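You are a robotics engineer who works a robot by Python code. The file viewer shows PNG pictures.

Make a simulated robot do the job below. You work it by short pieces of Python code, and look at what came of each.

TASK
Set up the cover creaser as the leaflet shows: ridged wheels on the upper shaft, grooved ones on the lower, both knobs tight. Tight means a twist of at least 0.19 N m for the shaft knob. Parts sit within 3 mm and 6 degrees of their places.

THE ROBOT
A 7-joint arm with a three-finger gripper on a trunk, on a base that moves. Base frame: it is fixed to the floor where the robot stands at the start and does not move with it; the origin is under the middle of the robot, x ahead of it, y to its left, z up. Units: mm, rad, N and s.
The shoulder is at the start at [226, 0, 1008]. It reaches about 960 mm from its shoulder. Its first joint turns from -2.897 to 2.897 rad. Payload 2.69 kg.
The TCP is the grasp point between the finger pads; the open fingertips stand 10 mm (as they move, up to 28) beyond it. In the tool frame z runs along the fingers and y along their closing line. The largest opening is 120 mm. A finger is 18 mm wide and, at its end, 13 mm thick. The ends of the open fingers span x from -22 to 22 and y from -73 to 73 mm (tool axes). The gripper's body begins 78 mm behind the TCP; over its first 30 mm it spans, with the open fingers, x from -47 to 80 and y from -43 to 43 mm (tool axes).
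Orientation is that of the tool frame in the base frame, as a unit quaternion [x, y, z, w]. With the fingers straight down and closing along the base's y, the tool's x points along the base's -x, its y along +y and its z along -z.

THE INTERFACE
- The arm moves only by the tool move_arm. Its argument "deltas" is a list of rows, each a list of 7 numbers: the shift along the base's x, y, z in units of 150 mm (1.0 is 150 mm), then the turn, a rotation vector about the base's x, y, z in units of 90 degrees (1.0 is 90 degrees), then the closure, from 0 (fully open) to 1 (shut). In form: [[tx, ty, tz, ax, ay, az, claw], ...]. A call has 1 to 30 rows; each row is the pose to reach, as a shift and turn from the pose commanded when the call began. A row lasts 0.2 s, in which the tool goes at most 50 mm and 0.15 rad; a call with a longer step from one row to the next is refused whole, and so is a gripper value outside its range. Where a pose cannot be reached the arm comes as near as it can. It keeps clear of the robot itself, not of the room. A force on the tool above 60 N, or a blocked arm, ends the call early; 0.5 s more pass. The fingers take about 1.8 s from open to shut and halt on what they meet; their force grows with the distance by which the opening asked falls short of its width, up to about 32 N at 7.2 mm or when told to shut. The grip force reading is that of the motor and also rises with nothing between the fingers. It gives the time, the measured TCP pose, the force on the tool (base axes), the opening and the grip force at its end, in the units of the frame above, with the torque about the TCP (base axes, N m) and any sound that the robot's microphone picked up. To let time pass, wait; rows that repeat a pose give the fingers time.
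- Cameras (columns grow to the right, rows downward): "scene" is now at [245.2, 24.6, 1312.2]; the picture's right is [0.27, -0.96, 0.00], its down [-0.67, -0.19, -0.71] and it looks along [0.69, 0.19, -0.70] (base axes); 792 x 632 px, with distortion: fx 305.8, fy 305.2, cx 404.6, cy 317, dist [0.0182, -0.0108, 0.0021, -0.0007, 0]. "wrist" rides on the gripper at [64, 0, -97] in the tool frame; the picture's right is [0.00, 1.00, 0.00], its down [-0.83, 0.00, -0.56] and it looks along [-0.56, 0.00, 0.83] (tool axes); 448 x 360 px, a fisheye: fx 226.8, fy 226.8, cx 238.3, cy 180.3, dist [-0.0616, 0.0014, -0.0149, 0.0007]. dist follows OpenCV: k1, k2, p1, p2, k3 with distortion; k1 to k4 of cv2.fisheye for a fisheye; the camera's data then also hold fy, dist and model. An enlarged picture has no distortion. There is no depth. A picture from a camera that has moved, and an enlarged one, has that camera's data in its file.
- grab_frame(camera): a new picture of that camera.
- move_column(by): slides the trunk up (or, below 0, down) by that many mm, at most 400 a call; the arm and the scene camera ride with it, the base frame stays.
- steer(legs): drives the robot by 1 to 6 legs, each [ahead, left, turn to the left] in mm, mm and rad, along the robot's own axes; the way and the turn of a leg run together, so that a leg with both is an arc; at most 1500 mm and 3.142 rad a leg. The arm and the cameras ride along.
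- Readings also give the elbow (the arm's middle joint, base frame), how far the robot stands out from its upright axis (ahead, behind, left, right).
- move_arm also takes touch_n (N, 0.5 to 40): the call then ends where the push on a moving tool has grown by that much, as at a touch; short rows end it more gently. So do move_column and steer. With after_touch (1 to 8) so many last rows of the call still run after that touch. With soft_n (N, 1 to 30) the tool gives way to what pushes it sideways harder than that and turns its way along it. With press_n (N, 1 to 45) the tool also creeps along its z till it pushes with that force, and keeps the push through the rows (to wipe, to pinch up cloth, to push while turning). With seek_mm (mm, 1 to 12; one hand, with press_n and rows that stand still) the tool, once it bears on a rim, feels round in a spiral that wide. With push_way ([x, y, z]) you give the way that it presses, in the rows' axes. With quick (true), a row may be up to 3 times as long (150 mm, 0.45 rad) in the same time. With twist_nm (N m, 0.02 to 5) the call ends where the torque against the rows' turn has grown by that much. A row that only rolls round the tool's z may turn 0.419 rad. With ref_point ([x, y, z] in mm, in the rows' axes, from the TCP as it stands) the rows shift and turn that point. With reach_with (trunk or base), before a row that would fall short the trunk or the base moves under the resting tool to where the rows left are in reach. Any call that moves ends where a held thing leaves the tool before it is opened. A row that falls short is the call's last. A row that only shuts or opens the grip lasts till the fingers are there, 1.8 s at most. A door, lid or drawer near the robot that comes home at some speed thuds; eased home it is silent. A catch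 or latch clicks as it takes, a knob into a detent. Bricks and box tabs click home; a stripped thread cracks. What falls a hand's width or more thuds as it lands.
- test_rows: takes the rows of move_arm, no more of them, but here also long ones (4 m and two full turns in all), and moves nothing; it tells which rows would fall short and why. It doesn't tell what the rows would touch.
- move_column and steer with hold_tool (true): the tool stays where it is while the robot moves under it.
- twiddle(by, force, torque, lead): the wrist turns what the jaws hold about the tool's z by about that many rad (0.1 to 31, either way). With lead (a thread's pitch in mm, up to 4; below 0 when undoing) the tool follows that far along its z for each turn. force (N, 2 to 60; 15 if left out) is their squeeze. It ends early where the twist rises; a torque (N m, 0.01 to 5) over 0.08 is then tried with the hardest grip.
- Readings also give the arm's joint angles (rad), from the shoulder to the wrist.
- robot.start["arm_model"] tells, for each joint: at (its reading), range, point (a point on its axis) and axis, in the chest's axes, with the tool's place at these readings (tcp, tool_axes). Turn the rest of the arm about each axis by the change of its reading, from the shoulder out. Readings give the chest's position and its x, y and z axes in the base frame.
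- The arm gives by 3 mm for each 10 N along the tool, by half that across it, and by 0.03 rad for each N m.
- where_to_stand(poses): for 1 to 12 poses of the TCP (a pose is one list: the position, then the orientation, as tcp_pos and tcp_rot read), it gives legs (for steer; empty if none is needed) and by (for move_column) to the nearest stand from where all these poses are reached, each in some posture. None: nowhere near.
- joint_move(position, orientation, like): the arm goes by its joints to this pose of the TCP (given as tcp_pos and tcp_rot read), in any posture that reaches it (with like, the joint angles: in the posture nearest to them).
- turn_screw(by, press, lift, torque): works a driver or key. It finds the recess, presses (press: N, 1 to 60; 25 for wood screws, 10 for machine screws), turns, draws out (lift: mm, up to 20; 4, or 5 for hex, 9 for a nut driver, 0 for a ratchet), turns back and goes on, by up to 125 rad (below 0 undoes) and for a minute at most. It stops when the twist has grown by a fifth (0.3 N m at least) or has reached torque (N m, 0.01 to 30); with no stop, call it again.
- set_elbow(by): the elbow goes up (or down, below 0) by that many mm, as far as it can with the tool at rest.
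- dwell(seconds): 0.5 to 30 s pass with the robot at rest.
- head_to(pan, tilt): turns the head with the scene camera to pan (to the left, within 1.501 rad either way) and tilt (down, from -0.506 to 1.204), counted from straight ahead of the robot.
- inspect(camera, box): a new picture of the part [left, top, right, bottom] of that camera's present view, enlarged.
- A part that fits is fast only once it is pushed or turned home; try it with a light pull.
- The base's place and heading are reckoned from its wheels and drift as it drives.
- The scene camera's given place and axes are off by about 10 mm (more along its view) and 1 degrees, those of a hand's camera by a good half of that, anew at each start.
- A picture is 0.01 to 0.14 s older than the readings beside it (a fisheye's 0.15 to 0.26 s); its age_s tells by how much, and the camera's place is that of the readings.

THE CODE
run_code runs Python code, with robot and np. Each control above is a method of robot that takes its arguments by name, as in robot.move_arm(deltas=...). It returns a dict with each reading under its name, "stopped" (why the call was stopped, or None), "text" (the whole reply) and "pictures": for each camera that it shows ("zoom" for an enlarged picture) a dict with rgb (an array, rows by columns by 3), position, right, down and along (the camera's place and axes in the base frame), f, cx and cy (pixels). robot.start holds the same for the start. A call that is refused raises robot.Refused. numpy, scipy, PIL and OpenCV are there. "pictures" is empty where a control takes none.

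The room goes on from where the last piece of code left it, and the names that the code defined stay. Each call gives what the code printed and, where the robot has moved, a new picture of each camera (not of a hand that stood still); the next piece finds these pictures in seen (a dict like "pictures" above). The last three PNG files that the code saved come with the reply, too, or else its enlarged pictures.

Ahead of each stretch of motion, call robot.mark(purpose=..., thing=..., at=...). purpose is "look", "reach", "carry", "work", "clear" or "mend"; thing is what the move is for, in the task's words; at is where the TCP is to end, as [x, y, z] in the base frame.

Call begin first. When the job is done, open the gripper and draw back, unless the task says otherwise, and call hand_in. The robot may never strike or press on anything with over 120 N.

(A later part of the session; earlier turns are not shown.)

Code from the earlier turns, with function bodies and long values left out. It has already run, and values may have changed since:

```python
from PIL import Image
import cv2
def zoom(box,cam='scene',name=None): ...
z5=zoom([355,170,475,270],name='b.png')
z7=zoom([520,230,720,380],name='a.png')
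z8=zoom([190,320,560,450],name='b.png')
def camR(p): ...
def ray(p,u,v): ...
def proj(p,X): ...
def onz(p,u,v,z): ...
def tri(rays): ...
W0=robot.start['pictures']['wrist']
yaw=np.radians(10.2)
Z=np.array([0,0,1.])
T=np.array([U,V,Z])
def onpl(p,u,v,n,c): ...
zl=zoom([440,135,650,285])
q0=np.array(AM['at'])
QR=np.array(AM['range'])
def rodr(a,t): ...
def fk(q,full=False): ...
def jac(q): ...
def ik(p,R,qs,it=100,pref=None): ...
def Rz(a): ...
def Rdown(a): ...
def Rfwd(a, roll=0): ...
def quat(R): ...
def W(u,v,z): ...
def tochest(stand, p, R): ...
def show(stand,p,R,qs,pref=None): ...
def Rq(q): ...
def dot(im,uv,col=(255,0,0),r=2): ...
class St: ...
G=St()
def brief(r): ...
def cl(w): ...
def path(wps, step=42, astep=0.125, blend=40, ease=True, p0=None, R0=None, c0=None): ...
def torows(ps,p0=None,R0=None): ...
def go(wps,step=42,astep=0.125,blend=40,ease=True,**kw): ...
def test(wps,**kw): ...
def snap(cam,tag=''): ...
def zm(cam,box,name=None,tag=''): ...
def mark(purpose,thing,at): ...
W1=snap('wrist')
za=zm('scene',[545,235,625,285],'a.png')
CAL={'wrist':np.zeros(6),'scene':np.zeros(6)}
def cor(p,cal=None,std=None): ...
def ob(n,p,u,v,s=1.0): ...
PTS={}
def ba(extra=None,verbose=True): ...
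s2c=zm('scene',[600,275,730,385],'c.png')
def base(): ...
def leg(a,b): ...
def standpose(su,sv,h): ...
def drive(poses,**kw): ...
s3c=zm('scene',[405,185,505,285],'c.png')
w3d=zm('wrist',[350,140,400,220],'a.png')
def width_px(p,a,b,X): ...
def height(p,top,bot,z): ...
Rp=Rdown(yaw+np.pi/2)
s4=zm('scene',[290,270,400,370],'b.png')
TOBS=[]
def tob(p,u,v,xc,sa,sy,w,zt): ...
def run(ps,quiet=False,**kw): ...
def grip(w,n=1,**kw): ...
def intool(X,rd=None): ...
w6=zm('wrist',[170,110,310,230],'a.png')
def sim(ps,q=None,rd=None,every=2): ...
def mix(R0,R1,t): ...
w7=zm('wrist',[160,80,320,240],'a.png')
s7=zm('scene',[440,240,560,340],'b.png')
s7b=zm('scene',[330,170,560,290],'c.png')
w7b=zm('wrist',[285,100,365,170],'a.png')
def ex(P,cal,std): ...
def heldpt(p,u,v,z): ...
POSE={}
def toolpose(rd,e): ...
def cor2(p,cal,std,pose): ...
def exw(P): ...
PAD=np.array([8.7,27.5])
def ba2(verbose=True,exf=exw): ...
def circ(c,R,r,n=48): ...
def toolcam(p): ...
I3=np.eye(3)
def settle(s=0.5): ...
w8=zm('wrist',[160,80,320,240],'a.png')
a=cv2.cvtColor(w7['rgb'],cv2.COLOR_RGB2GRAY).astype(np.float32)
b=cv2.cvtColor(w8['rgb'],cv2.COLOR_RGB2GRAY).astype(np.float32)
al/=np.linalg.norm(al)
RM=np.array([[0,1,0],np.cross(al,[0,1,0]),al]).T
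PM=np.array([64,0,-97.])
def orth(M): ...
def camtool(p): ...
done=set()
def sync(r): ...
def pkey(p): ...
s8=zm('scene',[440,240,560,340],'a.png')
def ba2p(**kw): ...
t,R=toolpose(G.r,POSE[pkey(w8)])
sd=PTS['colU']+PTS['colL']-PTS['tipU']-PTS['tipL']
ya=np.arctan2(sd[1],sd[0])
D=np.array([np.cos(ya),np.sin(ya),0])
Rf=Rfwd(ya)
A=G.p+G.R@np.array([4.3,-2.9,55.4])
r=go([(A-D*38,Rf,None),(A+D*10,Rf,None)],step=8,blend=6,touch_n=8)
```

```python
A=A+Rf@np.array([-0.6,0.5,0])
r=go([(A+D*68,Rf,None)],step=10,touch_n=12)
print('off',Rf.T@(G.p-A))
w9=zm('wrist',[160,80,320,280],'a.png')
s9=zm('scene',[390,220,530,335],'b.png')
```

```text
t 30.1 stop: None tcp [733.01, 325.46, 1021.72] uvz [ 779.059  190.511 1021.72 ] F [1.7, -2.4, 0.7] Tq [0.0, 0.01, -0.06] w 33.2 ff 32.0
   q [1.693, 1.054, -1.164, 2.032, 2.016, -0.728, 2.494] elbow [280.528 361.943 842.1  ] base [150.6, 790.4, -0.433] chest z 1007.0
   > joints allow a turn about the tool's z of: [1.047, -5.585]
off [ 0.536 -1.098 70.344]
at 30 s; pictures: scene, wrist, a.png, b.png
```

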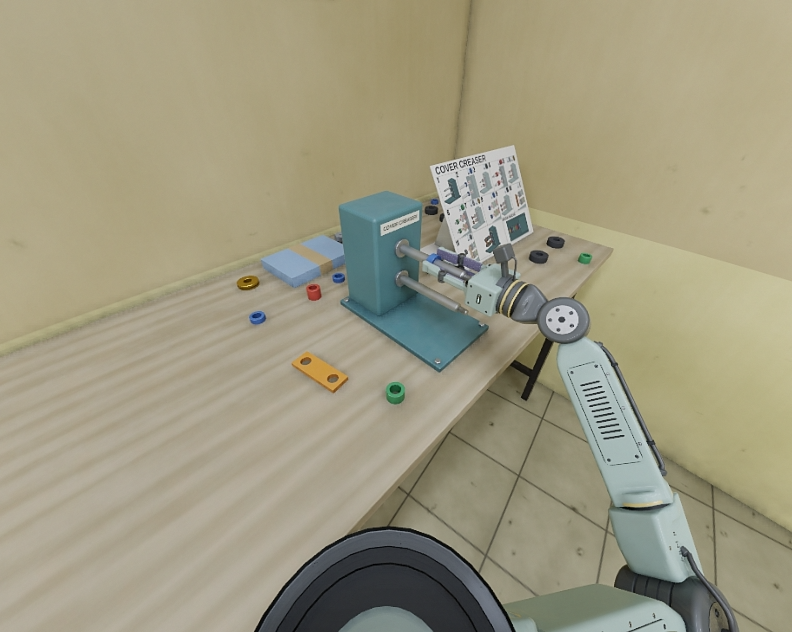

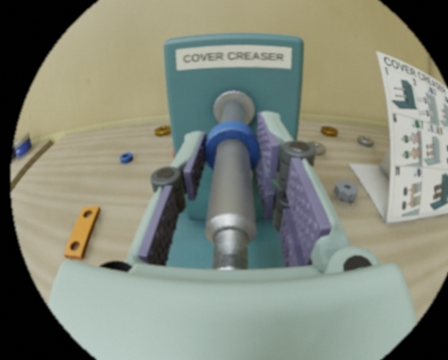

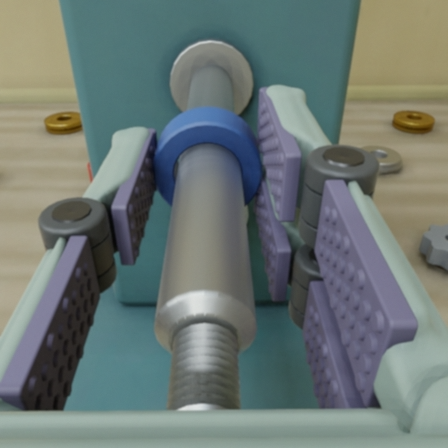

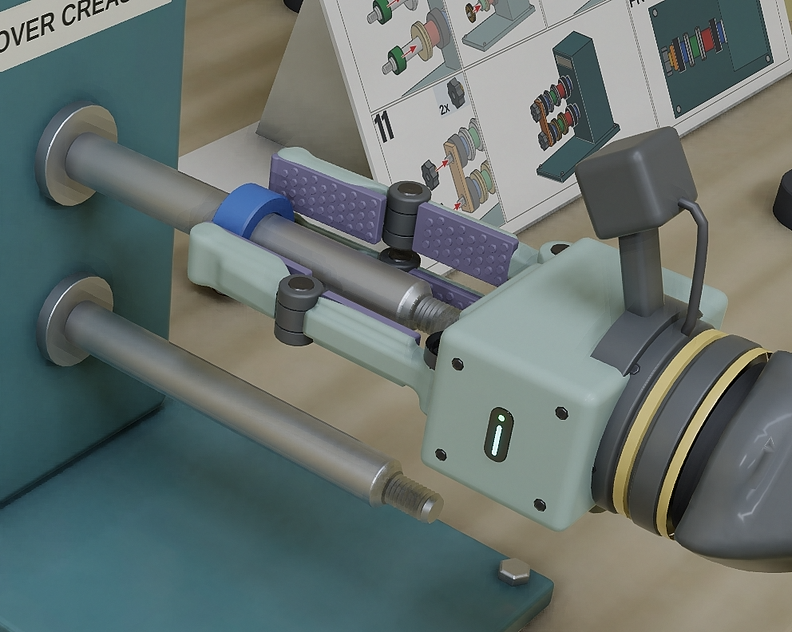

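```python
def run(ps,quiet=False,**kw):
    while ps:
        part,ps=ps[:30],ps[30:]
        r=robot.move_arm(deltas=torows(part),**kw)
        G.claw=part[-1][2];sync(r);G.meas=G.p.copy()
        if r['stopped']: break
        if not (kw.get('soft_n') or kw.get('press_n')) and np.linalg.norm(G.p-part[-1][0])<8: G.p,G.R=part[-1][0].copy(),part[-1][1].copy()
        elif ps: print('!! off path',G.p-part[-1][0]);break
    if not quiet: brief(r)
    return r
G.p=A+D*69
ZT=849.3   # table top
mark('clear','blue spacer',A-D*50)
r=grip(52)
r=go([(A-D*55,Rf,None)],quiet=True)
b=PTS['blue2']
wp=[(W(655,280,1020),mix(Rf,Rp,0.15),None),(W(790,400,1000),mix(Rf,Rp,0.65),None),([b[0],b[1],935],Rp,None),([b[0],b[1],895],Rp,None)]
sim(path(wp,blend=70));test(wp,blend=70)
```

```text
t 30.9 stop: None tcp [732.4, 326.39, 1020.52] uvz [ 778.624  191.535 1020.52 ] F [0.2, 0.3, -0.5] Tq [-0.01, 0.0, -0.01] w 52.0 ff 0.1
   q [1.696, 1.052, -1.164, 2.033, 2.016, -0.728, 2.496] elbow [282.205 359.406 840.9  ] base [150.5, 790.4, -0.433] chest z 1007.0
   > mean force: [0.26, -1.15, 0.12]
   > joints allow a turn about the tool's z of: [1.047, -5.585]
0 tcp [ 654.  206. 1021.] wrist [ 419.  195. 1029.] elbow [232. 423. 820.] q [ 1.94  0.98 -1.08  2.07  2.2  -1.03  2.37] e0.0
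2 tcp [ 659.  271. 1019.] wrist [ 432.  232. 1064.] elbow [218. 421. 842.] q [ 1.96  1.05 -1.06  2.18  2.21 -1.14  2.34] e0.0
4 tcp [ 686.  307. 1015.] wrist [ 474.  246. 1098.] elbow [223. 389. 880.] q [ 1.87  1.16 -1.04  2.21  2.2  -1.2   2.31] e0.0
6 tcp [ 717.  335. 1011.] wrist [ 530.  260. 1132.] elbow [244. 349. 928.] q [ 1.74  1.3  -1.03  2.21  2.18 -1.25  2.28] e0.0
8 tcp [ 749.  363. 1006.] wrist [ 592.  284. 1162.] elbow [280. 314. 981.] q [ 1.6   1.45 -1.03  2.2   2.15 -1.3   2.27] e0.0
10 tcp [ 784.  390. 1000.] wrist [ 662.  315. 1187.] elbow [ 335.  286. 1036.] q [ 1.43  1.6  -1.06  2.16  2.12 -1.36  2.26] e0.0
12 tcp [845. 409. 988.] wrist [ 755.  346. 1196.] elbow [ 419.  270. 1083.] q [ 1.2   1.74 -1.15  2.04  2.07 -1.39  2.25] e0.0
14 tcp [924. 423. 972.] wrist [ 863.  375. 1194.] elbow [ 524.  278. 1113.] q [ 0.9   1.84 -1.29  1.82  2.01 -1.44  2.19] e0.0
16 tcp [1003.  437.  955.] wrist [ 971.  409. 1186.] elbow [ 626.  316. 1125.] q [ 0.59  1.89 -1.44  1.51  1.95 -1.54  2.06] e0.0
18 tcp [1081.  451.  938.] wrist [1076.  446. 1173.] elbow [ 724.  387. 1118.] q [ 0.24  1.89 -1.59  1.09  1.88 -1.67  1.85] e0.0
20 tcp [1097.  454.  895.] wrist [1096.  454. 1130.] elbow [ 741.  397. 1097.] q [ 0.18  1.83 -1.65  1.04  1.83 -1.64  1.82] e0.0
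every row is in reach
at 32 s; pictures: scene, wrist
```

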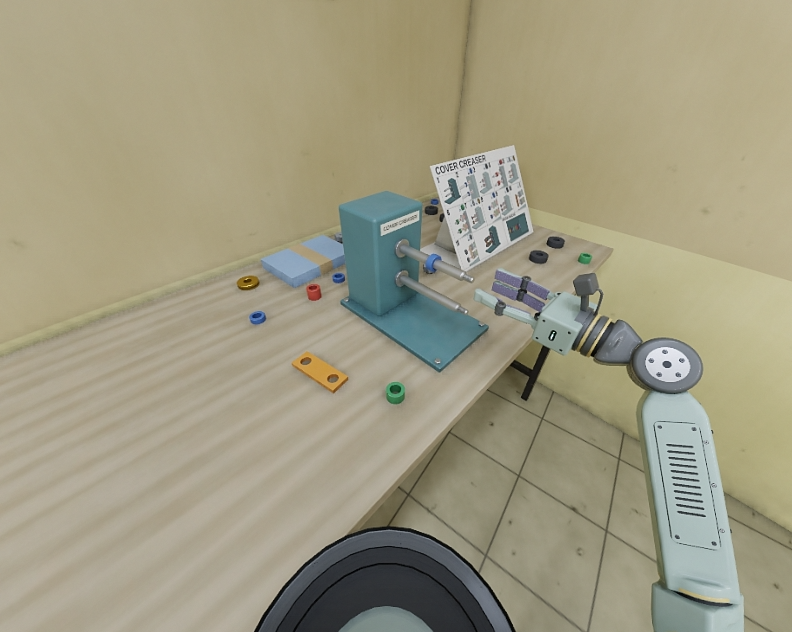

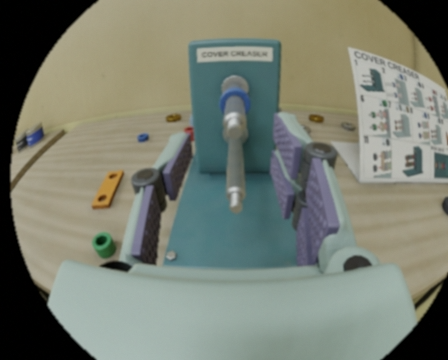

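```python
from scipy.ndimage import map_coordinates, gaussian_filter
from scipy.optimize import minimize
def edgefun(p,sig=1.2):
    im=np.stack([gaussian_filter(p['rgb'][...,k].astype(float),sig) for k in range(3)],-1)
    im=np.sqrt(im)*12
    gx=np.gradient(im,axis=1);gy=np.gradient(im,axis=0)
    def f(uv,nrm):
        c=[uv[:,1],uv[:,0]];s=0
        for k in range(3): s=s+(map_coordinates(gx[...,k],c,order=1)*nrm[:,0]+map_coordinates(gy[...,k],c,order=1)*nrm[:,1])**2
        return np.sqrt(np.sqrt(s))
    return f
def ringcurves(q,c,Rr,ro,h,ri=10.3):
    # c: centre of the face turned to the camera; Rr[:,2]: axis pointing away from it
    ax=Rr[:,2];out=[]
    for cc,r_,kind in ((c,ri,'in'),(c,ro,'out'),(c+ax*h,ro,'far'),(c+ax*h,ri,'farin')):
        X=circ(cc,Rr,r_,60);n=(X-cc)/r_;v=q['position']-X;facing=np.einsum('ij,ij->i',n,v)>0
        uv=proj(q,X);t=np.roll(uv,-1,0)-np.roll(uv,1,0);nr=np.stack([t[:,1],-t[:,0]],1);nr/=np.linalg.norm(nr,axis=1)[:,None]
        if kind=='in': m=facing;w=1.0
        elif kind=='out': m=~facing;w=1.0
        elif kind=='far': m=facing;w=0.7
        else:
            s=h/np.maximum(-(v@ax),1e-6);Xp=X+v*s[:,None];m=(~facing)&(np.linalg.norm(Xp-c,axis=1)<ri);w=0.5
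        out.append((uv[m],nr[m],w))
    return out
def fitring(p,q,c0,Rr,ro,h,ri=10.3,rng=5,name='a.png',dz=False):
    f=edgefun(p)
    def sc(x):
        return -sum(w*f(uv,nr).sum() for uv,nr,w in ringcurves(q,c0+Rr@np.r_[x[0],x[1],x[2] if dz else 0],Rr,ro,h,ri) if len(uv))
    g=np.arange(-rng,rng+.01,max(0.7,rng/8));best=min(((sc([a,b,0]),a,b) for a in g for b in g))
    x0=np.array([best[1],best[2],0.])
    s=minimize(sc,x0,method='Nelder-Mead',options=dict(initial_simplex=x0+np.array([[0,0,0],[.4,0,0],[0,.4,0],[0,0,1.]]),xatol=.03,fatol=.01))
    c=c0+Rr@np.r_[s.x[0],s.x[1],s.x[2] if dz else 0]
    if name:
        im=p['rgb'].copy()
        for uv,nr,w in ringcurves(q,c,Rr,ro,h,ri): dot(im,uv,(255,0,255),0.9)
        Image.fromarray(im).save(name)
    return c
def boxaround(cam,X,half,std=False):
    p=dict(robot.grab_frame(camera=cam)['pictures'][cam]);p.update(cam=cam,stand=G.stand);q=cor(p,None,std)
    uv=proj(q,X).mean(0);H,Wd=p['rgb'].shape[:2]
    return [int(max(0,uv[0]-half)),int(max(0,uv[1]-half)),int(min(Wd,uv[0]+half)),int(min(H,uv[1]+half))]
RD=np.diag([1,-1,-1.])
PART=dict(blue=(17,14),black=(27,18),red=(17,30),green=(17,22),silver=(25,14),brass=(28,14))
def findpart(kind,X,cam='wrist',half=60,rng=6,name='a.png',ri=10.3):
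    ro,h=PART[kind];X=np.array([X[0],X[1],ZT+h]);p=zm(cam,boxaround(cam,X,half));q=cor(p,None,False)
    c=fitring(p,q,X,RD,ro,h,ri=ri,rng=rng,name=name);print(kind,'at',T@c,'shift',T@(c-X));return c
mark('reach','blue spacer',[b[0],b[1],878])
wp[-1]=([b[0],b[1],899],Rp,None)
r=go(wp,blend=70);settle();print(T@G.p)
c=findpart('blue',b)
```

```text
t 37.1 stop: None tcp [998.62, 641.14, 898.11] uvz [1096.374  454.167  898.11 ] F [-0.6, -0.5, -0.2] Tq [0.02, 0.02, -0.02] w 52.0 ff 0.1
   q [0.187, 1.838, -1.635, 1.051, 1.836, -1.646, 1.831] elbow [ 740.629  397.122 1096.8  ] base [150.5, 790.4, -0.433] chest z 1005.2
   > joints allow a turn about the tool's z of: [1.222, -4.712]
[1096.516  454.061  897.903]
blue at [1098.459  453.63   863.3  ] shift [1.958 0.041 0.   ]
at 38 s; pictures: scene, wrist, a.png
```

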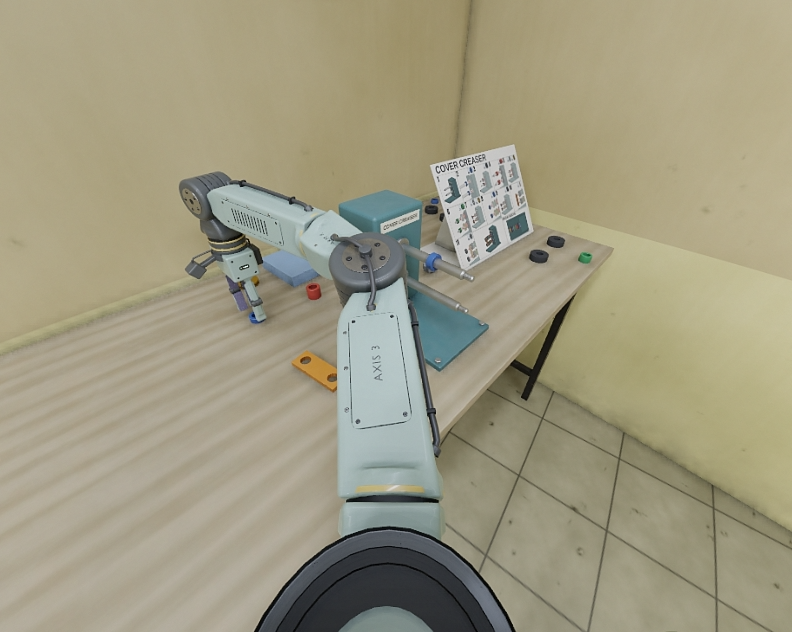

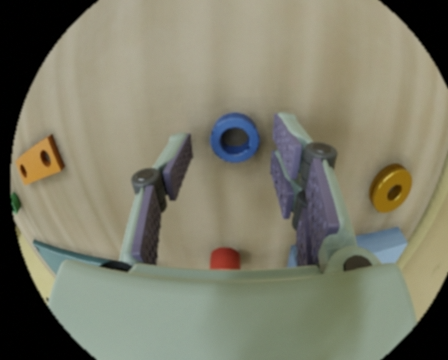

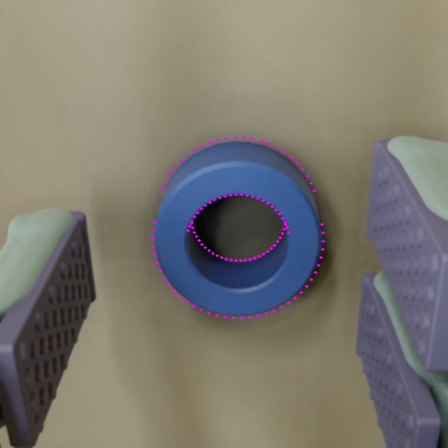

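```python
r=go([([c[0],c[1],884],Rp,cl(44)),([c[0],c[1],872],Rp,cl(44))],step=3,blend=2,touch_n=2.5)
print(T@G.meas)
```

```text
t 39.9 stop: stopped in row 9: the force on the tool changed by as much as was asked; the commanded pose now lies on the row's line, as far along as the tool got tcp [1000.62, 641.78, 879.16] uvz [1098.455  454.443  879.16 ] F [0.1, -0.3, 0.9] Tq [0.01, -0.01, 0.02] w 43.9 ff 0.1
   q [0.18, 1.806, -1.644, 1.051, 1.808, -1.628, 1.833] elbow [ 745.141  400.171 1086.7  ] base [150.6, 790.4, -0.433] chest z 1005.1
   > joints allow a turn about the tool's z of: [1.222, -4.712]
   > stopped in row 9: the force on the tool changed by as much as was asked; the commanded pose now lies on the row's line, as far along as the tool got
[1098.454  454.443  879.156]
at 40 s; pictures: scene, wrist
```

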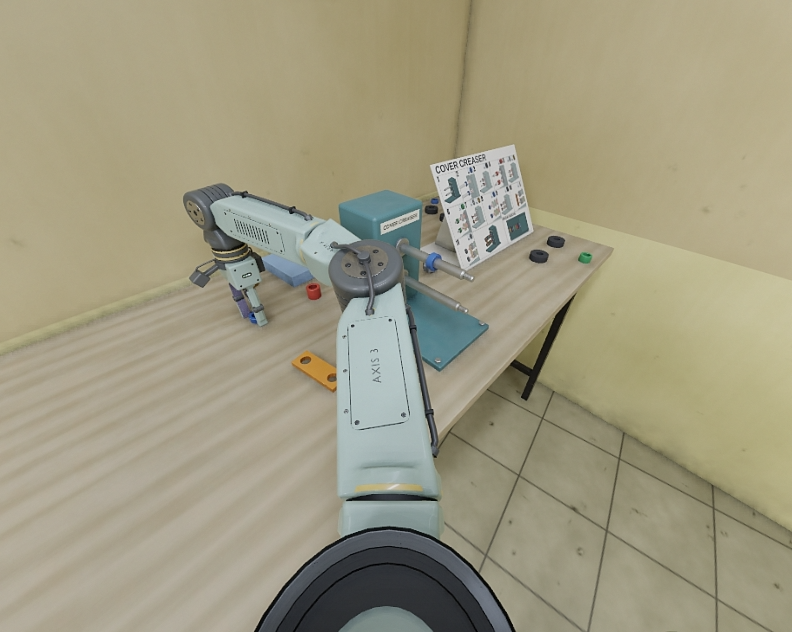

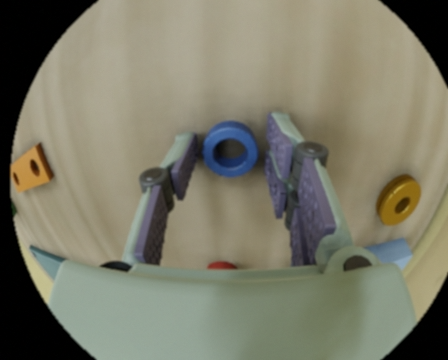

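```python
r=grip(22)
def held(kind,z0=15.5,name='a.png',rng=4,ri=10.3,dz=False,ro=None):
    ro_,h=PART[kind];ro=ro or ro_;p=zm('wrist',[232-70,150-70,232+70,150+70]);q=toolcam(p)
    c=fitring(p,q,np.array([0,0,z0]),I3,ro,h,ri=ri,rng=rng,name=name,dz=dz);print('held',kind,c);return c
held('blue',dz=True);held('blue',ro=16.5,dz=True,ri=10);held('blue')
```

```text
t 40.9 stop: None tcp [1000.53, 641.91, 879.44] uvz [1098.39   454.586  879.44 ] F [0.7, 0.2, 0.6] Tq [-0.01, 0.01, 0.01] w 32.9 ff 30.9
   q [0.18, 1.806, -1.644, 1.051, 1.808, -1.628, 1.833] elbow [ 745.141  400.171 1086.7  ] base [150.6, 790.4, -0.433] chest z 1005.1
   > mean force: [0.12, -0.14, 0.5]
   > joints allow a turn about the tool's z of: [1.222, -4.712]
held blue [-1.643 -0.171 18.704]
held blue [ 0.149 -0.064 15.212]
held blue [-0.139  0.229 15.5  ]
at 41 s; pictures: scene, wrist, a.png
```

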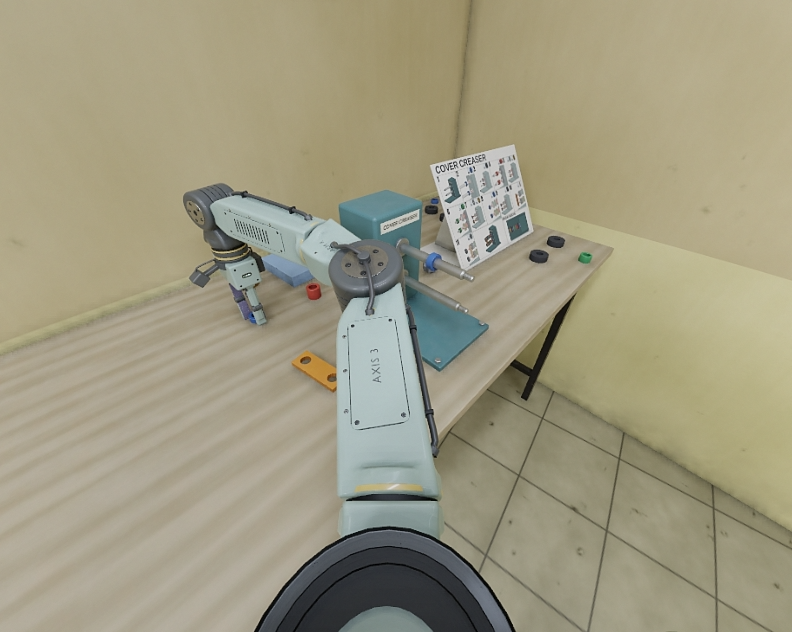

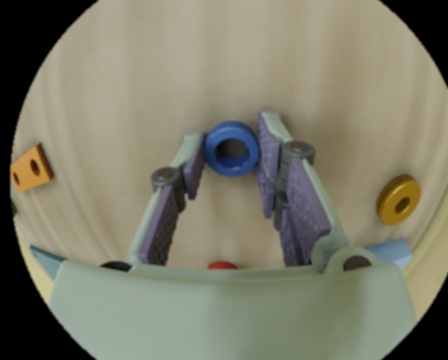

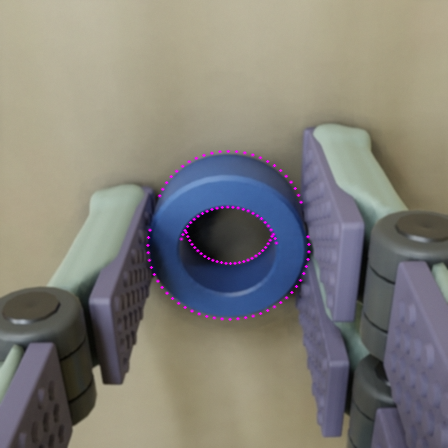

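```python
ZT=850.;ZG=879.5
PART['blue']=(16.6,14);PART['red']=(16.6,30);PART['green']=(16.6,22)
AU=W(708.7,189.2,1021.3);AL=AU-[0,0,75.0]
wp=[(G.p+[0,0,60],Rp,None),(W(800,400,990),mix(Rp,Rf,0.35),None),(W(650,275,960),mix(Rp,Rf,0.9),None),(AL-D*55,Rf,None)]
sim(path(wp,blend=70),every=3);test(wp,blend=70)
mark('carry','blue spacer',AL+D*69)
r=go(wp,blend=70);settle();print('off',Rf.T@(G.p-AL))
def shaftov(p,AU_,D_,name='a.png',extra=None):
    q=cor(p,None,False);im=p['rgb'].copy();Rr=np.array([Z,np.cross(D_,Z),D_]).T
    for dz in (0,-75):
        t=AU_+[0,0,dz]
        for s,r_ in ((0,4.8),(1.2,6),(22.5,9.6),(176.6,20)): dot(im,proj(q,circ(t+D_*s,Rr,r_,int(12+r_*1.5))),(255,0,0),0.9)
    Image.fromarray(im).save(name)
w10=zm('wrist',[170,10,300,180]);shaftov(w10,AU,D,'a.png')
s10=zm('scene',[385,230,505,335]);shaftov(s10,AU,D,'b.png')
```

```text
0 tcp [1098.  454.  899.] wrist [1099.  455. 1135.] elbow [ 744.  401. 1096.] q [ 0.17  1.83 -1.63  1.03  1.82 -1.66  1.82] e0.0
3 tcp [1020.  440.  953.] wrist [ 992.  415. 1185.] elbow [ 647.  328. 1123.] q [ 0.53  1.89 -1.46  1.44  1.94 -1.57  2.03] e0.0
6 tcp [902. 419. 973.] wrist [ 831.  364. 1190.] elbow [ 491.  274. 1104.] q [ 1.    1.82 -1.26  1.89  2.03 -1.4   2.21] e0.0
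9 tcp [800. 393. 986.] wrist [ 682.  320. 1176.] elbow [ 348.  284. 1044.] q [ 1.4   1.64 -1.11  2.14  2.1  -1.32  2.25] e0.0
12 tcp [747. 356. 979.] wrist [ 578.  277. 1123.] elbow [263. 331. 955.] q [ 1.67  1.39 -1.11  2.23  2.12 -1.23  2.24] e0.0
15 tcp [700. 317. 970.] wrist [ 492.  252. 1059.] elbow [221. 399. 870.] q [ 1.9   1.15 -1.17  2.25  2.15 -1.16  2.23] e0.0
18 tcp [656. 272. 960.] wrist [425. 241. 993.] elbow [217. 466. 801.] q [ 2.09  0.94 -1.24  2.22  2.17 -1.1   2.24] e0.0
21 tcp [654. 189. 946.] wrist [418. 186. 946.] elbow [242. 455. 781.] q [ 2.02  0.87 -1.24  2.02  2.19 -1.01  2.21] e0.0
every row is in reach
t 45.7 stop: None tcp [609.96, 300.73, 946.13] uvz [653.575 187.963 946.13 ] F [0.6, 0.4, 0.2] Tq [-0.01, 0.04, 0.0] w 32.9 ff 30.9
   q [2.012, 0.846, -1.218, 2.018, 2.166, -1.031, 2.224] elbow [247.532 455.261 775.4  ] base [150.5, 790.4, -0.433] chest z 1005.5
   > joints allow a turn about the tool's z of: [1.047, -5.411]
off [  0.117   0.005 -54.247]
at 46 s; pictures: scene, wrist, a.png, b.png
```

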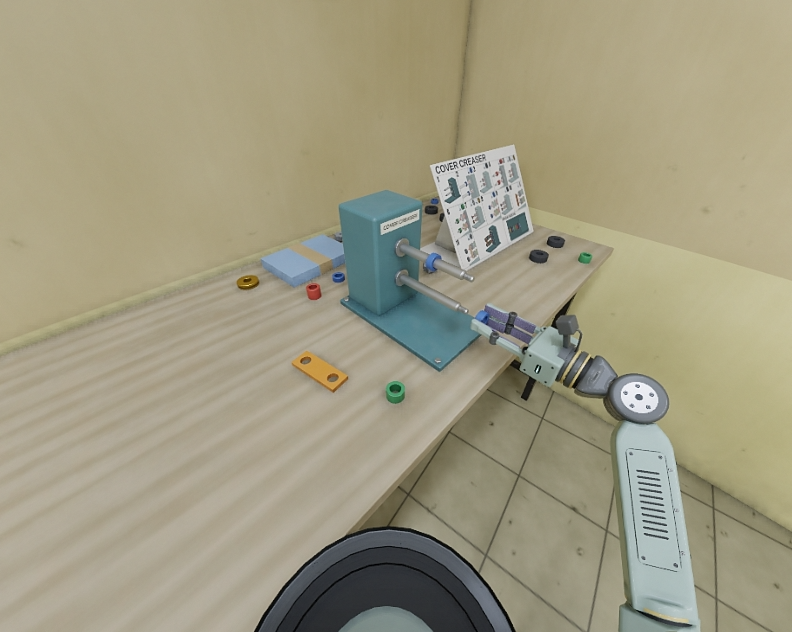

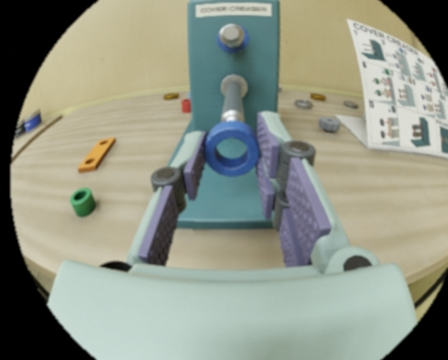

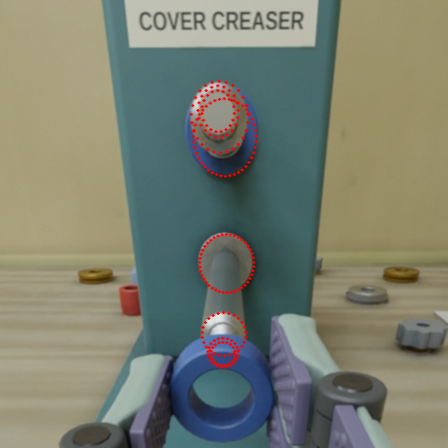

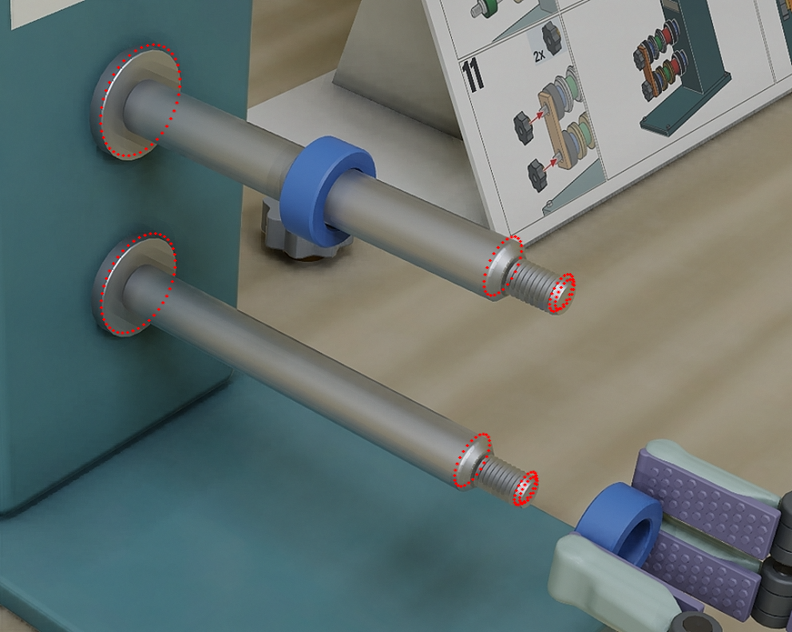

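```python
refS=zm('scene',[330,185,500,380],'a.png')
refW=zm('wrist',[175,0,295,110],'b.png')
def insert(A_,depth=69,tn=10,release=None,thing='',back=55):
    r=go([(A_-D*40,Rf,None),(A_+D*depth,Rf,None)],step=10,blend=6,touch_n=tn);print('off',Rf.T@(G.meas-A_));return r
def letgo(A_,w,thing,back=55):
    mark('clear',thing,A_-D*back);grip(w,quiet=True);r=go([(A_-D*back,Rf,None)]);return r
r=insert(AL)
if not r['stopped']: letgo(AL,52,'blue spacer')
```

```text
t 51.6 stop: None tcp [732.7, 324.97, 946.18] uvz [778.667 190.084 946.18 ] F [0.0, 0.5, 0.2] Tq [-0.01, 0.03, 0.02] w 32.9 ff 30.6
   q [1.758, 0.915, -1.276, 2.016, 2.004, -0.756, 2.33] elbow [287.421 392.912 792.8  ] base [150.6, 790.4, -0.433] chest z 1003.5
   > joints allow a turn about the tool's z of: [1.222, -5.411]
off [-0.123 -0.033 69.973]
t 53.7 stop: None tcp [609.56, 302.1, 946.02] uvz [653.424 189.382 946.02 ] F [0.2, -0.7, -0.2] Tq [0.01, 0.0, 0.01] w 52.0 ff 0.0
   q [2.019, 0.846, -1.22, 2.021, 2.166, -1.031, 2.225] elbow [245.707 455.285 776.4  ] base [150.6, 790.4, -0.433] chest z 1003.9
   > joints allow a turn about the tool's z of: [1.047, -5.411]
at 54 s; pictures: scene, wrist, a.png, b.png
```

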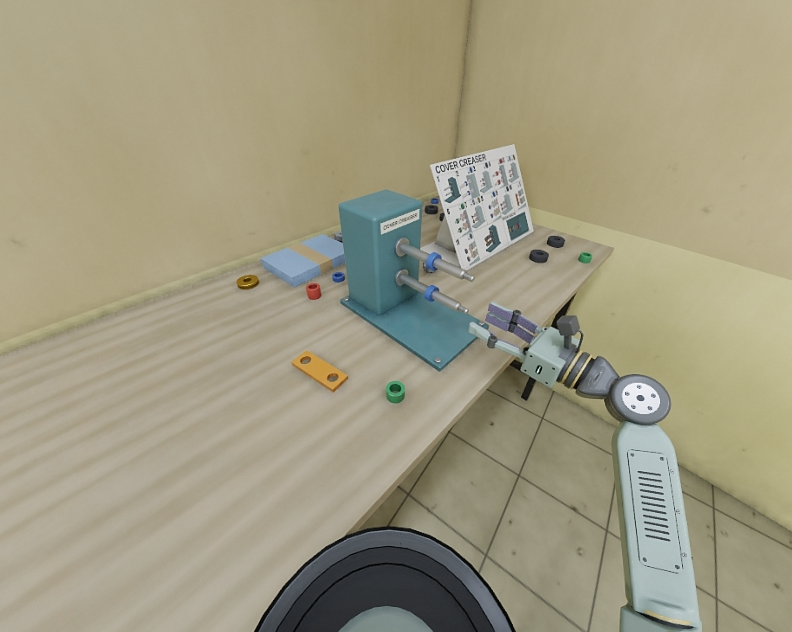

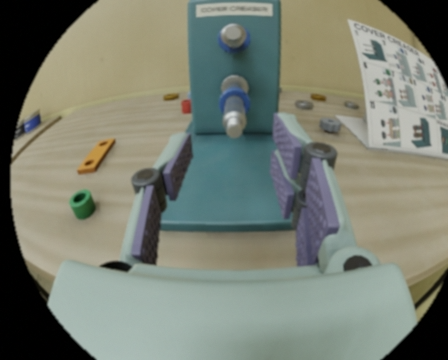

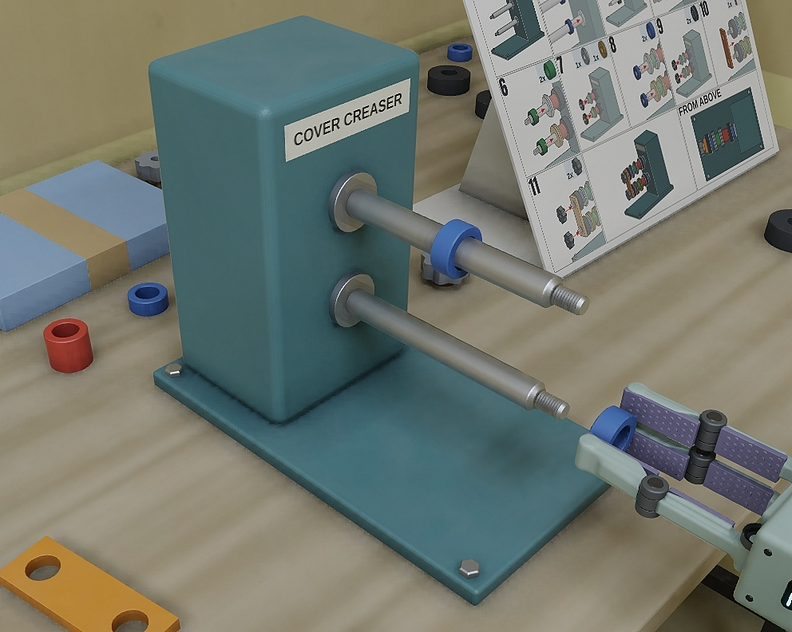

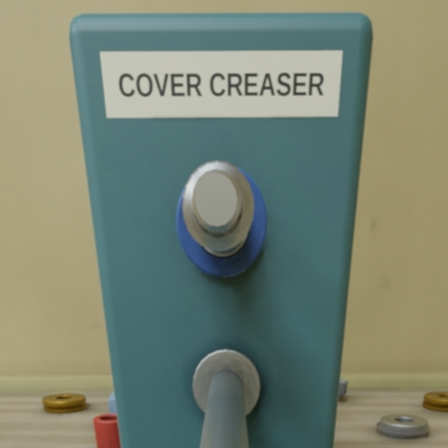

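```python
zl.update(cam='scene',stand=0)
def T3(*a): X,e=tri([ray(cor(p),u,v) for p,u,v in a]);return T@X,np.round(e,1)
print('leaf TL',T3((zl,61,58),(s7b,344,96)));print('leaf TR',T3((zl,770,92),(s7b,634,25)))
print('leaf BL',T3((zl,12,542),(s7b,456,459)));print('leaf BR',T3((za,677,543),(s7b,700,323)))
print('foot back',T@onz(cor(w7b),222,266,855))
print('box top',[T@onz(cor(refS),u,v,878) for u,v in ((0,298),(104,160))],T3((z5,264,238),(s2c,157,164)),T@onz(cor(z5),265,295,850),T@onz(cor(s4),77,112,850),T@onz(cor(w3d),343,96,850))
print('label',T3((refS,285,125),(refW,100,51)),T3((refS,410,78),(refW,344,51)),T3((refS,408,112),(refW,338,118)),T3((refS,286,162),(refW,106,118)))
print('table FR',T@onz(cor(z7),745,567,850),'front',T@onz(cor(z8),790,256,850),T@onz(cor(z8),0,198,850),'back',T@onz(cor(z5),500,160,850))
print('casters',[T@onz(cor(W1),u,v,0) for u,v in ((135,48),(104,35),(163,5))])
print('wall floor',[T@onz(cor(W1),u,v,0) for u,v in ((30,100),(100,120),(190,153))])
print('leg',T@onz(cor(z8),750,538,0))
zf=zm('scene',[480,230,792,560],'a.png');zg=zm('scene',[405,185,465,240],'b.png')
print('blk4',T@onz(cor(s3c),325,190,868))
```

```text
leaf TL (array([1033.805,  -59.785, 1113.623]), array([0.1, 0.1]))
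leaf TR (array([1020.5  , -477.592, 1114.006]), array([0.6, 0.6]))
leaf BL (array([883.578, -57.093, 856.779]), array([2.9, 2.9]))
leaf BR (array([ 872.971, -476.272,  854.607]), array([0.3, 0.3]))
foot back [1070.819  -60.654  855.   ]
box top [array([1163.944,  321.194,  878.   ]), array([1325.735,  110.069,  878.   ])] (array([1173.343,  107.089,  880.927]), array([0.2, 0.2])) [1173.016  106.845  850.   ] [1158.539  325.935  850.   ] [1156.672  328.632  850.   ]
label (array([ 888.428,  246.676, 1087.023]), array([0.3, 0.3])) (array([ 890.035,  137.126, 1086.435]), array([0.6, 0.6])) (array([ 890.028,  137.573, 1064.204]), array([0.6, 0.6])) (array([ 888.079,  247.177, 1064.706]), array([0.5, 0.5]))
table FR [ 624.335 -558.683  850.   ] front [ 621.354 -282.792  850.   ] [611.873 461.048 850.   ] back [1363.862  -10.063  850.   ]
casters [array([  80.912, -158.293,    0.   ]), array([-173.877, -106.401,    0.   ]), array([141.928, 123.339,   0.   ])]
wall floor [array([-952.858, -665.745,    0.   ]), array([ -49.122, -651.174,    0.   ]), array([ 590.713, -666.746,    0.   ])]
leg [ 671.229 -525.396    0.   ]
blk4 [1178.447 -335.367  868.   ]
at 54 s; pictures: a.png, b.png
```

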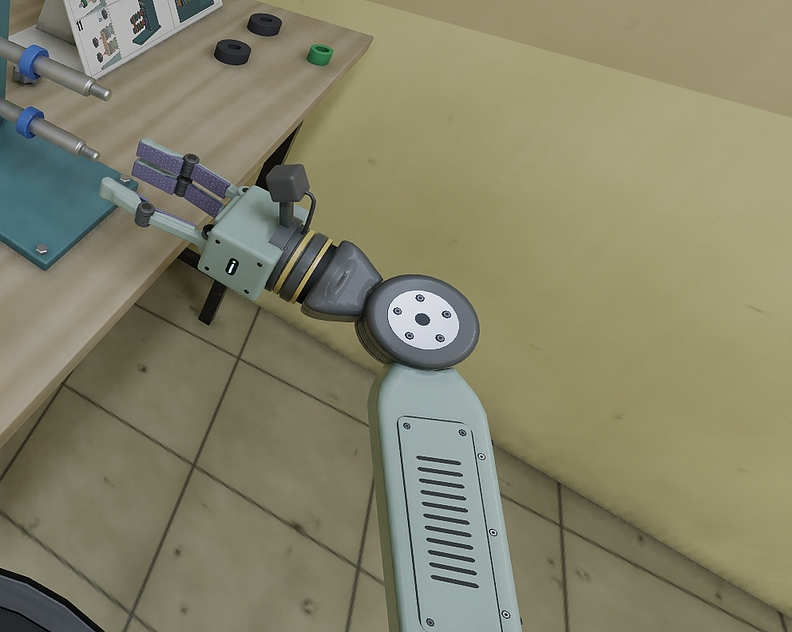

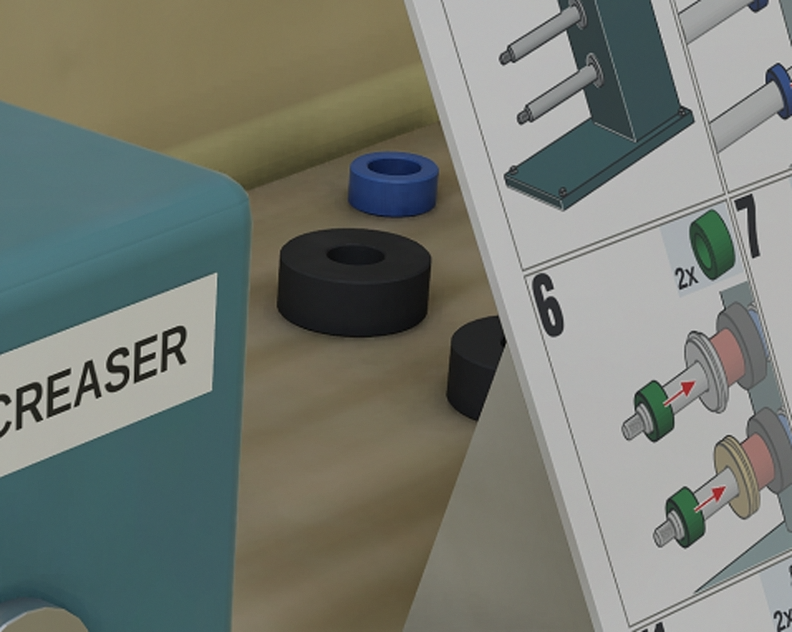

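```python
def segd(a,b,c,d,n=25):
    t=np.linspace(0,1,n)[:,None];X=a+(b-a)*t;e=d-c;s=np.clip((X-c)@e/(e@e),0,1);return np.linalg.norm(X-(c+s[:,None]*e),axis=1).min()
LE=(W(1034,-60,1114),W(1020,-478,1114))
def swivel(pc,Rc,q,n=40,ds=0.08):
    q,e=ik(pc,Rc,q)
    if e>1: return []
    out=[q]
    for sg in (1,-1):
        qq=q.copy();prev=None
        for i in range(n):
            J=jac(qq)[2];nv=np.linalg.svd(J)[2][-1]
            if prev is None: nv=nv*sg
            elif nv@prev<0: nv=-nv
            prev=nv;q2=qq+ds*nv
            if np.any(q2<QR[:,0]) or np.any(q2>QR[:,1]): break
            qq,e=ik(pc,Rc,q2,it=8)
            if e>1: break
            out.append(qq)
    return out
def scan(stand,X,ayaw,qs=np.array([0.2,1.9,-1.7,1.0,1.9,-1.6,1.0])):
    pc,Rc,c,Rb=tochest(stand,X,Rdown(yaw+ayaw));best=None
    for q in swivel(pc,Rc,qs):
        pts=(fk(q,True)[2]@Rb.T)+c;d=min(segd(pts[4]+(pts[4]-pts[5])*0.45,pts[5],*LE),segd(pts[1],pts[3],*LE))
        if best is None or d>best[0]: best=(d,q,T@pts[3])
    return best
for n,(u,v) in dict(blk4=(1178,-335),blk3=(1260,-357),blue4=(1320,-450),silver2=(1201,-178)).items():
    for su in (560,600,640,680,720):
        sv=max(v,-340);b_=scan((su,sv,0,1036),W(u,v,879.5),2.4)
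        print(n,su,sv,None if b_ is None else (round(b_[0]),np.round(b_[1],2),np.round(b_[2])))
print('R stand')
for stand in [(170,-150,0.3,1010),(130,-100,0.2,1010)]:
    qa=show(stand,W(769,-298,880),Rdown(yaw+np.pi*0.75),q0)
    qb=show(stand,W(777,-440,880),Rdown(yaw+np.pi*0.75),qa)
    for X in (W(654,186,1021),W(778,186,946)):
        pc,Rc,c,Rb=tochest(stand,X,Rf)
        for qs in ([0.3,1.6,-1.5,1.9,0,-1.8,3.0],[0.3,1.6,-1.5,1.9,0,-1.8,-1.7]):
            L=swivel(pc,Rc,np.array(qs))
            L=sorted(L,key=lambda q:q[2])
            for q in L[::max(1,len(L)//4)]: print('   ',np.round(q,2),np.round(T@(c+Rb@fk(q,True)[2][3])))
```

```text
blk4 560 -335 (74, array([ 0.53,  1.36, -1.03,  1.26,  1.17, -2.  ,  1.32]), array([ 882., -490.,  977.]))
blk4 600 -335 (80, array([ 0.64,  1.35, -1.1 ,  1.46,  1.28, -2.  ,  1.44]), array([ 903., -523.,  974.]))
blk4 640 -335 (83, array([ 0.74,  1.37, -1.16,  1.64,  1.38, -1.98,  1.55]), array([ 923., -552.,  977.]))
blk4 680 -335 (91, array([ 0.82,  1.36, -1.18,  1.79,  1.43, -1.99,  1.64]), array([ 945., -573.,  973.]))
blk4 720 -335 (99, array([ 0.89,  1.35, -1.2 ,  1.94,  1.49, -1.99,  1.73]), array([ 967., -591.,  970.]))
blk3 560 -340 (99, array([ 0.08,  1.36, -0.17,  0.65,  0.18, -2.  ,  0.78]), array([ 919., -362.,  995.]))
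blk3 600 -340 (104, array([ 0.41,  1.37, -0.89,  1.01,  0.99, -1.99,  1.13]), array([ 938., -458.,  985.]))
blk3 640 -340 (112, array([ 0.55,  1.36, -1.02,  1.25,  1.16, -2.  ,  1.29]), array([ 958., -502.,  978.]))
blk3 680 -340 (121, array([ 0.67,  1.35, -1.1 ,  1.45,  1.27, -2.  ,  1.41]), array([ 978., -535.,  974.]))
blk3 720 -340 (130, array([ 0.77,  1.37, -1.16,  1.63,  1.37, -1.98,  1.51]), array([ 998., -564.,  977.]))
blue4 560 -340 None
blue4 600 -340 None
blue4 640 -340 (125, array([ 0.38,  1.36, -0.6 ,  0.78,  0.65, -2.  ,  0.81]), array([ 980., -453.,  990.]))
blue4 680 -340 (135, array([ 0.6 ,  1.37, -0.94,  1.08,  1.05, -1.99,  1.04]), array([ 990., -519.,  983.]))
blue4 720 -340 (147, array([ 0.75,  1.37, -1.07,  1.3 ,  1.22, -1.98,  1.17]), array([1002., -560.,  981.]))
silver2 560 -178 (80, array([ 0.46,  1.36, -0.96,  1.13,  1.08, -2.  ,  1.24]), array([ 892., -309.,  980.]))
silver2 600 -178 (83, array([ 0.59,  1.37, -1.08,  1.35,  1.24, -1.99,  1.38]), array([ 913., -350.,  980.]))
silver2 640 -178 (88, array([ 0.7 ,  1.38, -1.15,  1.54,  1.35, -1.97,  1.5 ]), array([ 934., -382.,  981.]))
silver2 680 -178 (97, array([ 0.78,  1.36, -1.17,  1.71,  1.4 , -1.99,  1.59]), array([ 956., -404.,  975.]))
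silver2 720 -178 (106, array([ 0.85,  1.35, -1.19,  1.86,  1.46, -1.99,  1.68]), array([ 978., -424.,  971.]))
R stand
 q [ 1.174  1.737 -1.511  1.246  1.71  -1.679  1.17 ] e0.0 elbow uvz [ 424.532 -399.562 1071.604] chest [ 269.413 -313.635   61.604]
 q [ 1.194  1.726 -1.535  0.885  1.669 -1.696  0.786] e0.0 elbow uvz [ 420.196 -405.009 1066.877] chest [ 263.661 -317.558   56.877]
    [-1.6   1.1   1.25  2.11 -1.14 -0.5   3.  ] [ 96. 170. 858.]
    [-1.67  1.43  1.46  2.11 -0.83 -0.22  2.48] [ 62. 192. 962.]
    [-1.68  1.55  1.53  2.11 -0.32 -0.15  1.89] [  57.  194. 1004.]
    [-1.69  1.63  1.58  2.11  0.21 -0.14  1.3 ] [  57.  193. 1033.]
    [-1.68  1.74  1.64  2.11  0.74 -0.19  0.71] [  60.  189. 1070.]
    [ 0.34  2.14 -1.9   2.11  0.53 -1.82 -1.01] [ 481. -129. 1194.]
    [ 0.43  1.58 -1.55  2.11  0.01 -1.97 -1.59] [ 532. -160. 1014.]
    [ 0.31  1.03 -1.19  2.11 -0.51 -1.83 -2.16] [ 486. -121.  836.]
    [-0.11  0.63 -0.6   2.11 -0.84 -1.52 -2.56] [378. -37. 737.]
    [-0.74  0.54  0.12  2.11 -1.   -1.24 -2.77] [284.  34. 720.]
    [-1.29  1.04  1.29  1.8  -0.93 -0.36  3.  ] [198. 166. 836.]
    [-1.33  1.26  1.48  1.8  -0.53 -0.21  2.41] [184. 195. 902.]
    [-1.34  1.37  1.58  1.8  -0.03 -0.17  1.8 ] [182. 204. 939.]
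    [-1.33  1.48  1.66  1.8   0.47 -0.2   1.2 ] [183. 210. 975.]
    [-1.3   1.68  1.82  1.8   0.9  -0.33  0.59] [ 194.  210. 1041.]
    [ 0.17  2.14 -2.34  1.8   0.48 -1.48 -0.8 ] [ 481.  -84. 1182.]
    [ 0.45  1.62 -1.77  1.8   0.01 -1.62 -1.36] [ 531. -171. 1021.]
    [ 0.42  1.02 -1.26  1.8  -0.48 -1.48 -1.95] [ 484. -154.  830.]
    [-0.    0.61 -0.55  1.8  -0.79 -1.18 -2.37] [385. -63. 733.]
    [-0.64  0.56  0.27  1.8  -0.94 -0.91 -2.63] [307.  22. 723.]
 q [ 0.964  1.727 -1.534  0.915  1.673 -1.695  0.946] e0.0 elbow uvz [ 411.11  -320.333 1067.389] chest [ 331.733 -271.789   57.389]
 q [ 0.853  1.719 -1.571  0.335  1.619 -1.707  0.471] e16.4 elbow uvz [ 434.237 -288.331 1063.239] chest [ 360.757 -245.02    53.239]
    [-1.43  0.86  1.03  2.15 -0.9  -0.76  3.  ] [142. 185. 787.]
    [-1.61  1.23  1.34  2.15 -0.72 -0.46  2.52] [ 84. 240. 896.]
    [-1.65  1.49  1.49  2.15 -0.3  -0.33  1.92] [ 66. 255. 982.]
    [-1.65  1.68  1.6   2.15  0.17 -0.32  1.32] [  65.  254. 1047.]
    [-1.63  1.9   1.73  2.15  0.61 -0.41  0.71] [  76.  240. 1122.]
    [ 0.42  2.13 -1.87  2.15  0.44 -1.71 -1.04] [ 441. -136. 1191.]
    [ 0.5   1.53 -1.52  2.15 -0.02 -1.84 -1.64] [ 484. -172.  998.]
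    [ 0.35  0.96 -1.14  2.15 -0.47 -1.69 -2.22] [ 434. -113.  814.]
    [-0.12  0.59 -0.52  2.15 -0.73 -1.41 -2.62] [338. -12. 727.]
    [-0.76  0.53  0.21  2.15 -0.85 -1.17 -2.87] [258.  70. 717.]
    [-1.18  0.88  1.1   1.79 -0.74 -0.5   3.  ] [215. 177. 793.]
    [-1.29  1.15  1.39  1.79 -0.44 -0.34  2.42] [192. 227. 869.]
    [-1.31  1.34  1.55  1.79 -0.   -0.3   1.8 ] [187. 248. 930.]
    [-1.3   1.54  1.71  1.79  0.43 -0.34  1.18] [192. 256. 994.]
    [-1.22  1.82  1.95  1.79  0.75 -0.51  0.58] [ 215.  243. 1087.]
    [ 0.18  2.15 -2.37  1.79  0.4  -1.38 -0.77] [ 445.  -70. 1185.]
    [ 0.48  1.63 -1.78  1.79 -0.01 -1.5  -1.36] [ 485. -166. 1022.]
    [ 0.44  1.01 -1.25  1.79 -0.44 -1.36 -1.97] [ 439. -142.  827.]
    [ 0.01  0.61 -0.53  1.79 -0.69 -1.08 -2.42] [353. -38. 732.]
    [-0.63  0.56  0.29  1.79 -0.79 -0.85 -2.73] [287.  56. 724.]
at 54 s; pictures: none, as the robot has not moved
```

```python
print(G.r['stands out'])
RST=(150,-110,0.2)
def bpose2(b): return np.array([b[0],b[1],0]),Rz(b[2])
def xfer(X,R,bfrom,bto):
    o0,R0=bpose2(bfrom);o1,R1=bpose2(bto);return o1+R1@R0.T@(np.array(X)-o0),R1@R0.T@R
def drivesim(poses,pts,n=5):
    a=base();a0=a.copy()
    for b in poses:
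        l=leg(a,np.array(b))
        for t in np.linspace(0,1,n+1)[1:]:
            th=l[2]*t;M=np.eye(2)*t if abs(l[2])<1e-4 else np.array([[np.sin(th),-(1-np.cos(th))],[1-np.cos(th),np.sin(th)]])/l[2]
            c=np.r_[a[:2]+Rz(a[2])[:2,:2]@M@l[:2],a[2]+th]
            print('base',np.round((T@[c[0],c[1],0])[:2]),round(c[2]-yaw,2),*[np.round(T@xfer(X,I3,a0,c)[0]) for X in pts])
        a=np.array(b)
bR=standpose(*RST)
Rk=Rdown(yaw+np.radians(190))
Xt,Rt_=xfer(W(769,-298,960),Rk,bR,base());print(T@Xt,np.degrees(np.arctan2(Rt_[1,0],Rt_[0,0])-yaw))
wp=[(W(650,140,965),mix(Rf,Rp,0.25),None),(W(690,60,975),mix(Rf,Rp,0.75),None),(Xt,Rt_,cl(76))]
q=sim(path(wp,blend=70));test(wp,blend=70)
c=np.array(G.r['chest position']);Rb=np.array(G.r['chest axes']).T;pts=fk(q,True)[2]@Rb.T+c
drivesim([bR],[Xt,pts[3]],8)
```

```text
[666.0, 306.0, 306.0, 450.0]
[763.337  43.325 960.   ] 143.53177156821891
0 tcp [653. 183. 948.] wrist [418. 172. 957.] elbow [245. 441. 788.] q [ 1.97  0.89 -1.19  1.98  2.19 -1.07  2.19] e0.0
2 tcp [652. 161. 957.] wrist [ 424.  121. 1001.] elbow [247. 391. 838.] q [ 1.83  1.05 -1.11  1.8   2.24 -1.24  2.05] e0.0
4 tcp [653. 139. 964.] wrist [ 440.   78. 1046.] elbow [261. 350. 889.] q [ 1.71  1.2  -1.07  1.63  2.24 -1.41  1.91] e0.0
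6 tcp [660. 120. 967.] wrist [ 471.   45. 1087.] elbow [286. 318. 936.] q [ 1.6   1.33 -1.07  1.47  2.21 -1.55  1.76] e0.0
8 tcp [669. 102. 970.] wrist [ 510.   22. 1124.] elbow [319. 294. 980.] q [ 1.48  1.46 -1.09  1.32  2.15 -1.68  1.61] e0.0
10 tcp [678.  83. 972.] wrist [ 553.    8. 1157.] elbow [ 357.  278. 1019.] q [ 1.37  1.57 -1.13  1.18  2.06 -1.78  1.44] e0.0
12 tcp [688.  66. 974.] wrist [ 600.    4. 1183.] elbow [ 395.  271. 1052.] q [ 1.27  1.67 -1.19  1.07  1.96 -1.85  1.27] e0.0
14 tcp [700.  58. 973.] wrist [ 636.    1. 1192.] elbow [ 426.  268. 1066.] q [ 1.18  1.71 -1.22  0.98  1.89 -1.89  1.04] e0.0
16 tcp [714.  55. 970.] wrist [ 667.    3. 1195.] elbow [ 452.  267. 1073.] q [ 1.11  1.73 -1.25  0.92  1.83 -1.92  0.8 ] e0.0
18 tcp [727.  52. 967.] wrist [ 697.   10. 1197.] elbow [ 473.  267. 1079.] q [ 1.05  1.75 -1.29  0.89  1.77 -1.93  0.57] e0.0
20 tcp [741.  48. 965.] wrist [ 725.   20. 1198.] elbow [ 488.  269. 1084.] q [ 1.01  1.77 -1.32  0.89  1.71 -1.92  0.35] e0.0
22 tcp [754.  45. 962.] wrist [ 749.   33. 1197.] elbow [ 499.  270. 1087.] q [ 0.98  1.78 -1.34  0.91  1.66 -1.89  0.15] e0.0
24 tcp [763.  43. 960.] wrist [ 763.   43. 1195.] elbow [ 503.  271. 1088.] q [ 0.97  1.79 -1.36  0.93  1.62 -1.87  0.02] e0.0
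every row is in reach
base [204. 658.] -0.51 [749.   2. 960.] [ 467.  202. 1088.]
base [131. 557.] -0.41 [739. -41. 960.] [ 438.  130. 1088.]
base [ 67. 449.] -0.31 [733. -84. 960.] [ 416.   55. 1088.]
base [ 15. 335.] -0.21 [ 731. -128.  960.] [ 402.  -22. 1088.]
base [-25. 217.] -0.1 [ 734. -172.  960.] [ 396.  -99. 1088.]
base [-53.  95.] -0.0 [ 741. -215.  960.] [ 398. -177. 1088.]
base [-69. -30.] 0.1 [ 753. -257.  960.] [ 407. -254. 1088.]
base [ -71. -155.] 0.2 [ 769. -298.  960.] [ 425. -330. 1088.]
at 54 s; pictures: scene, wrist
```

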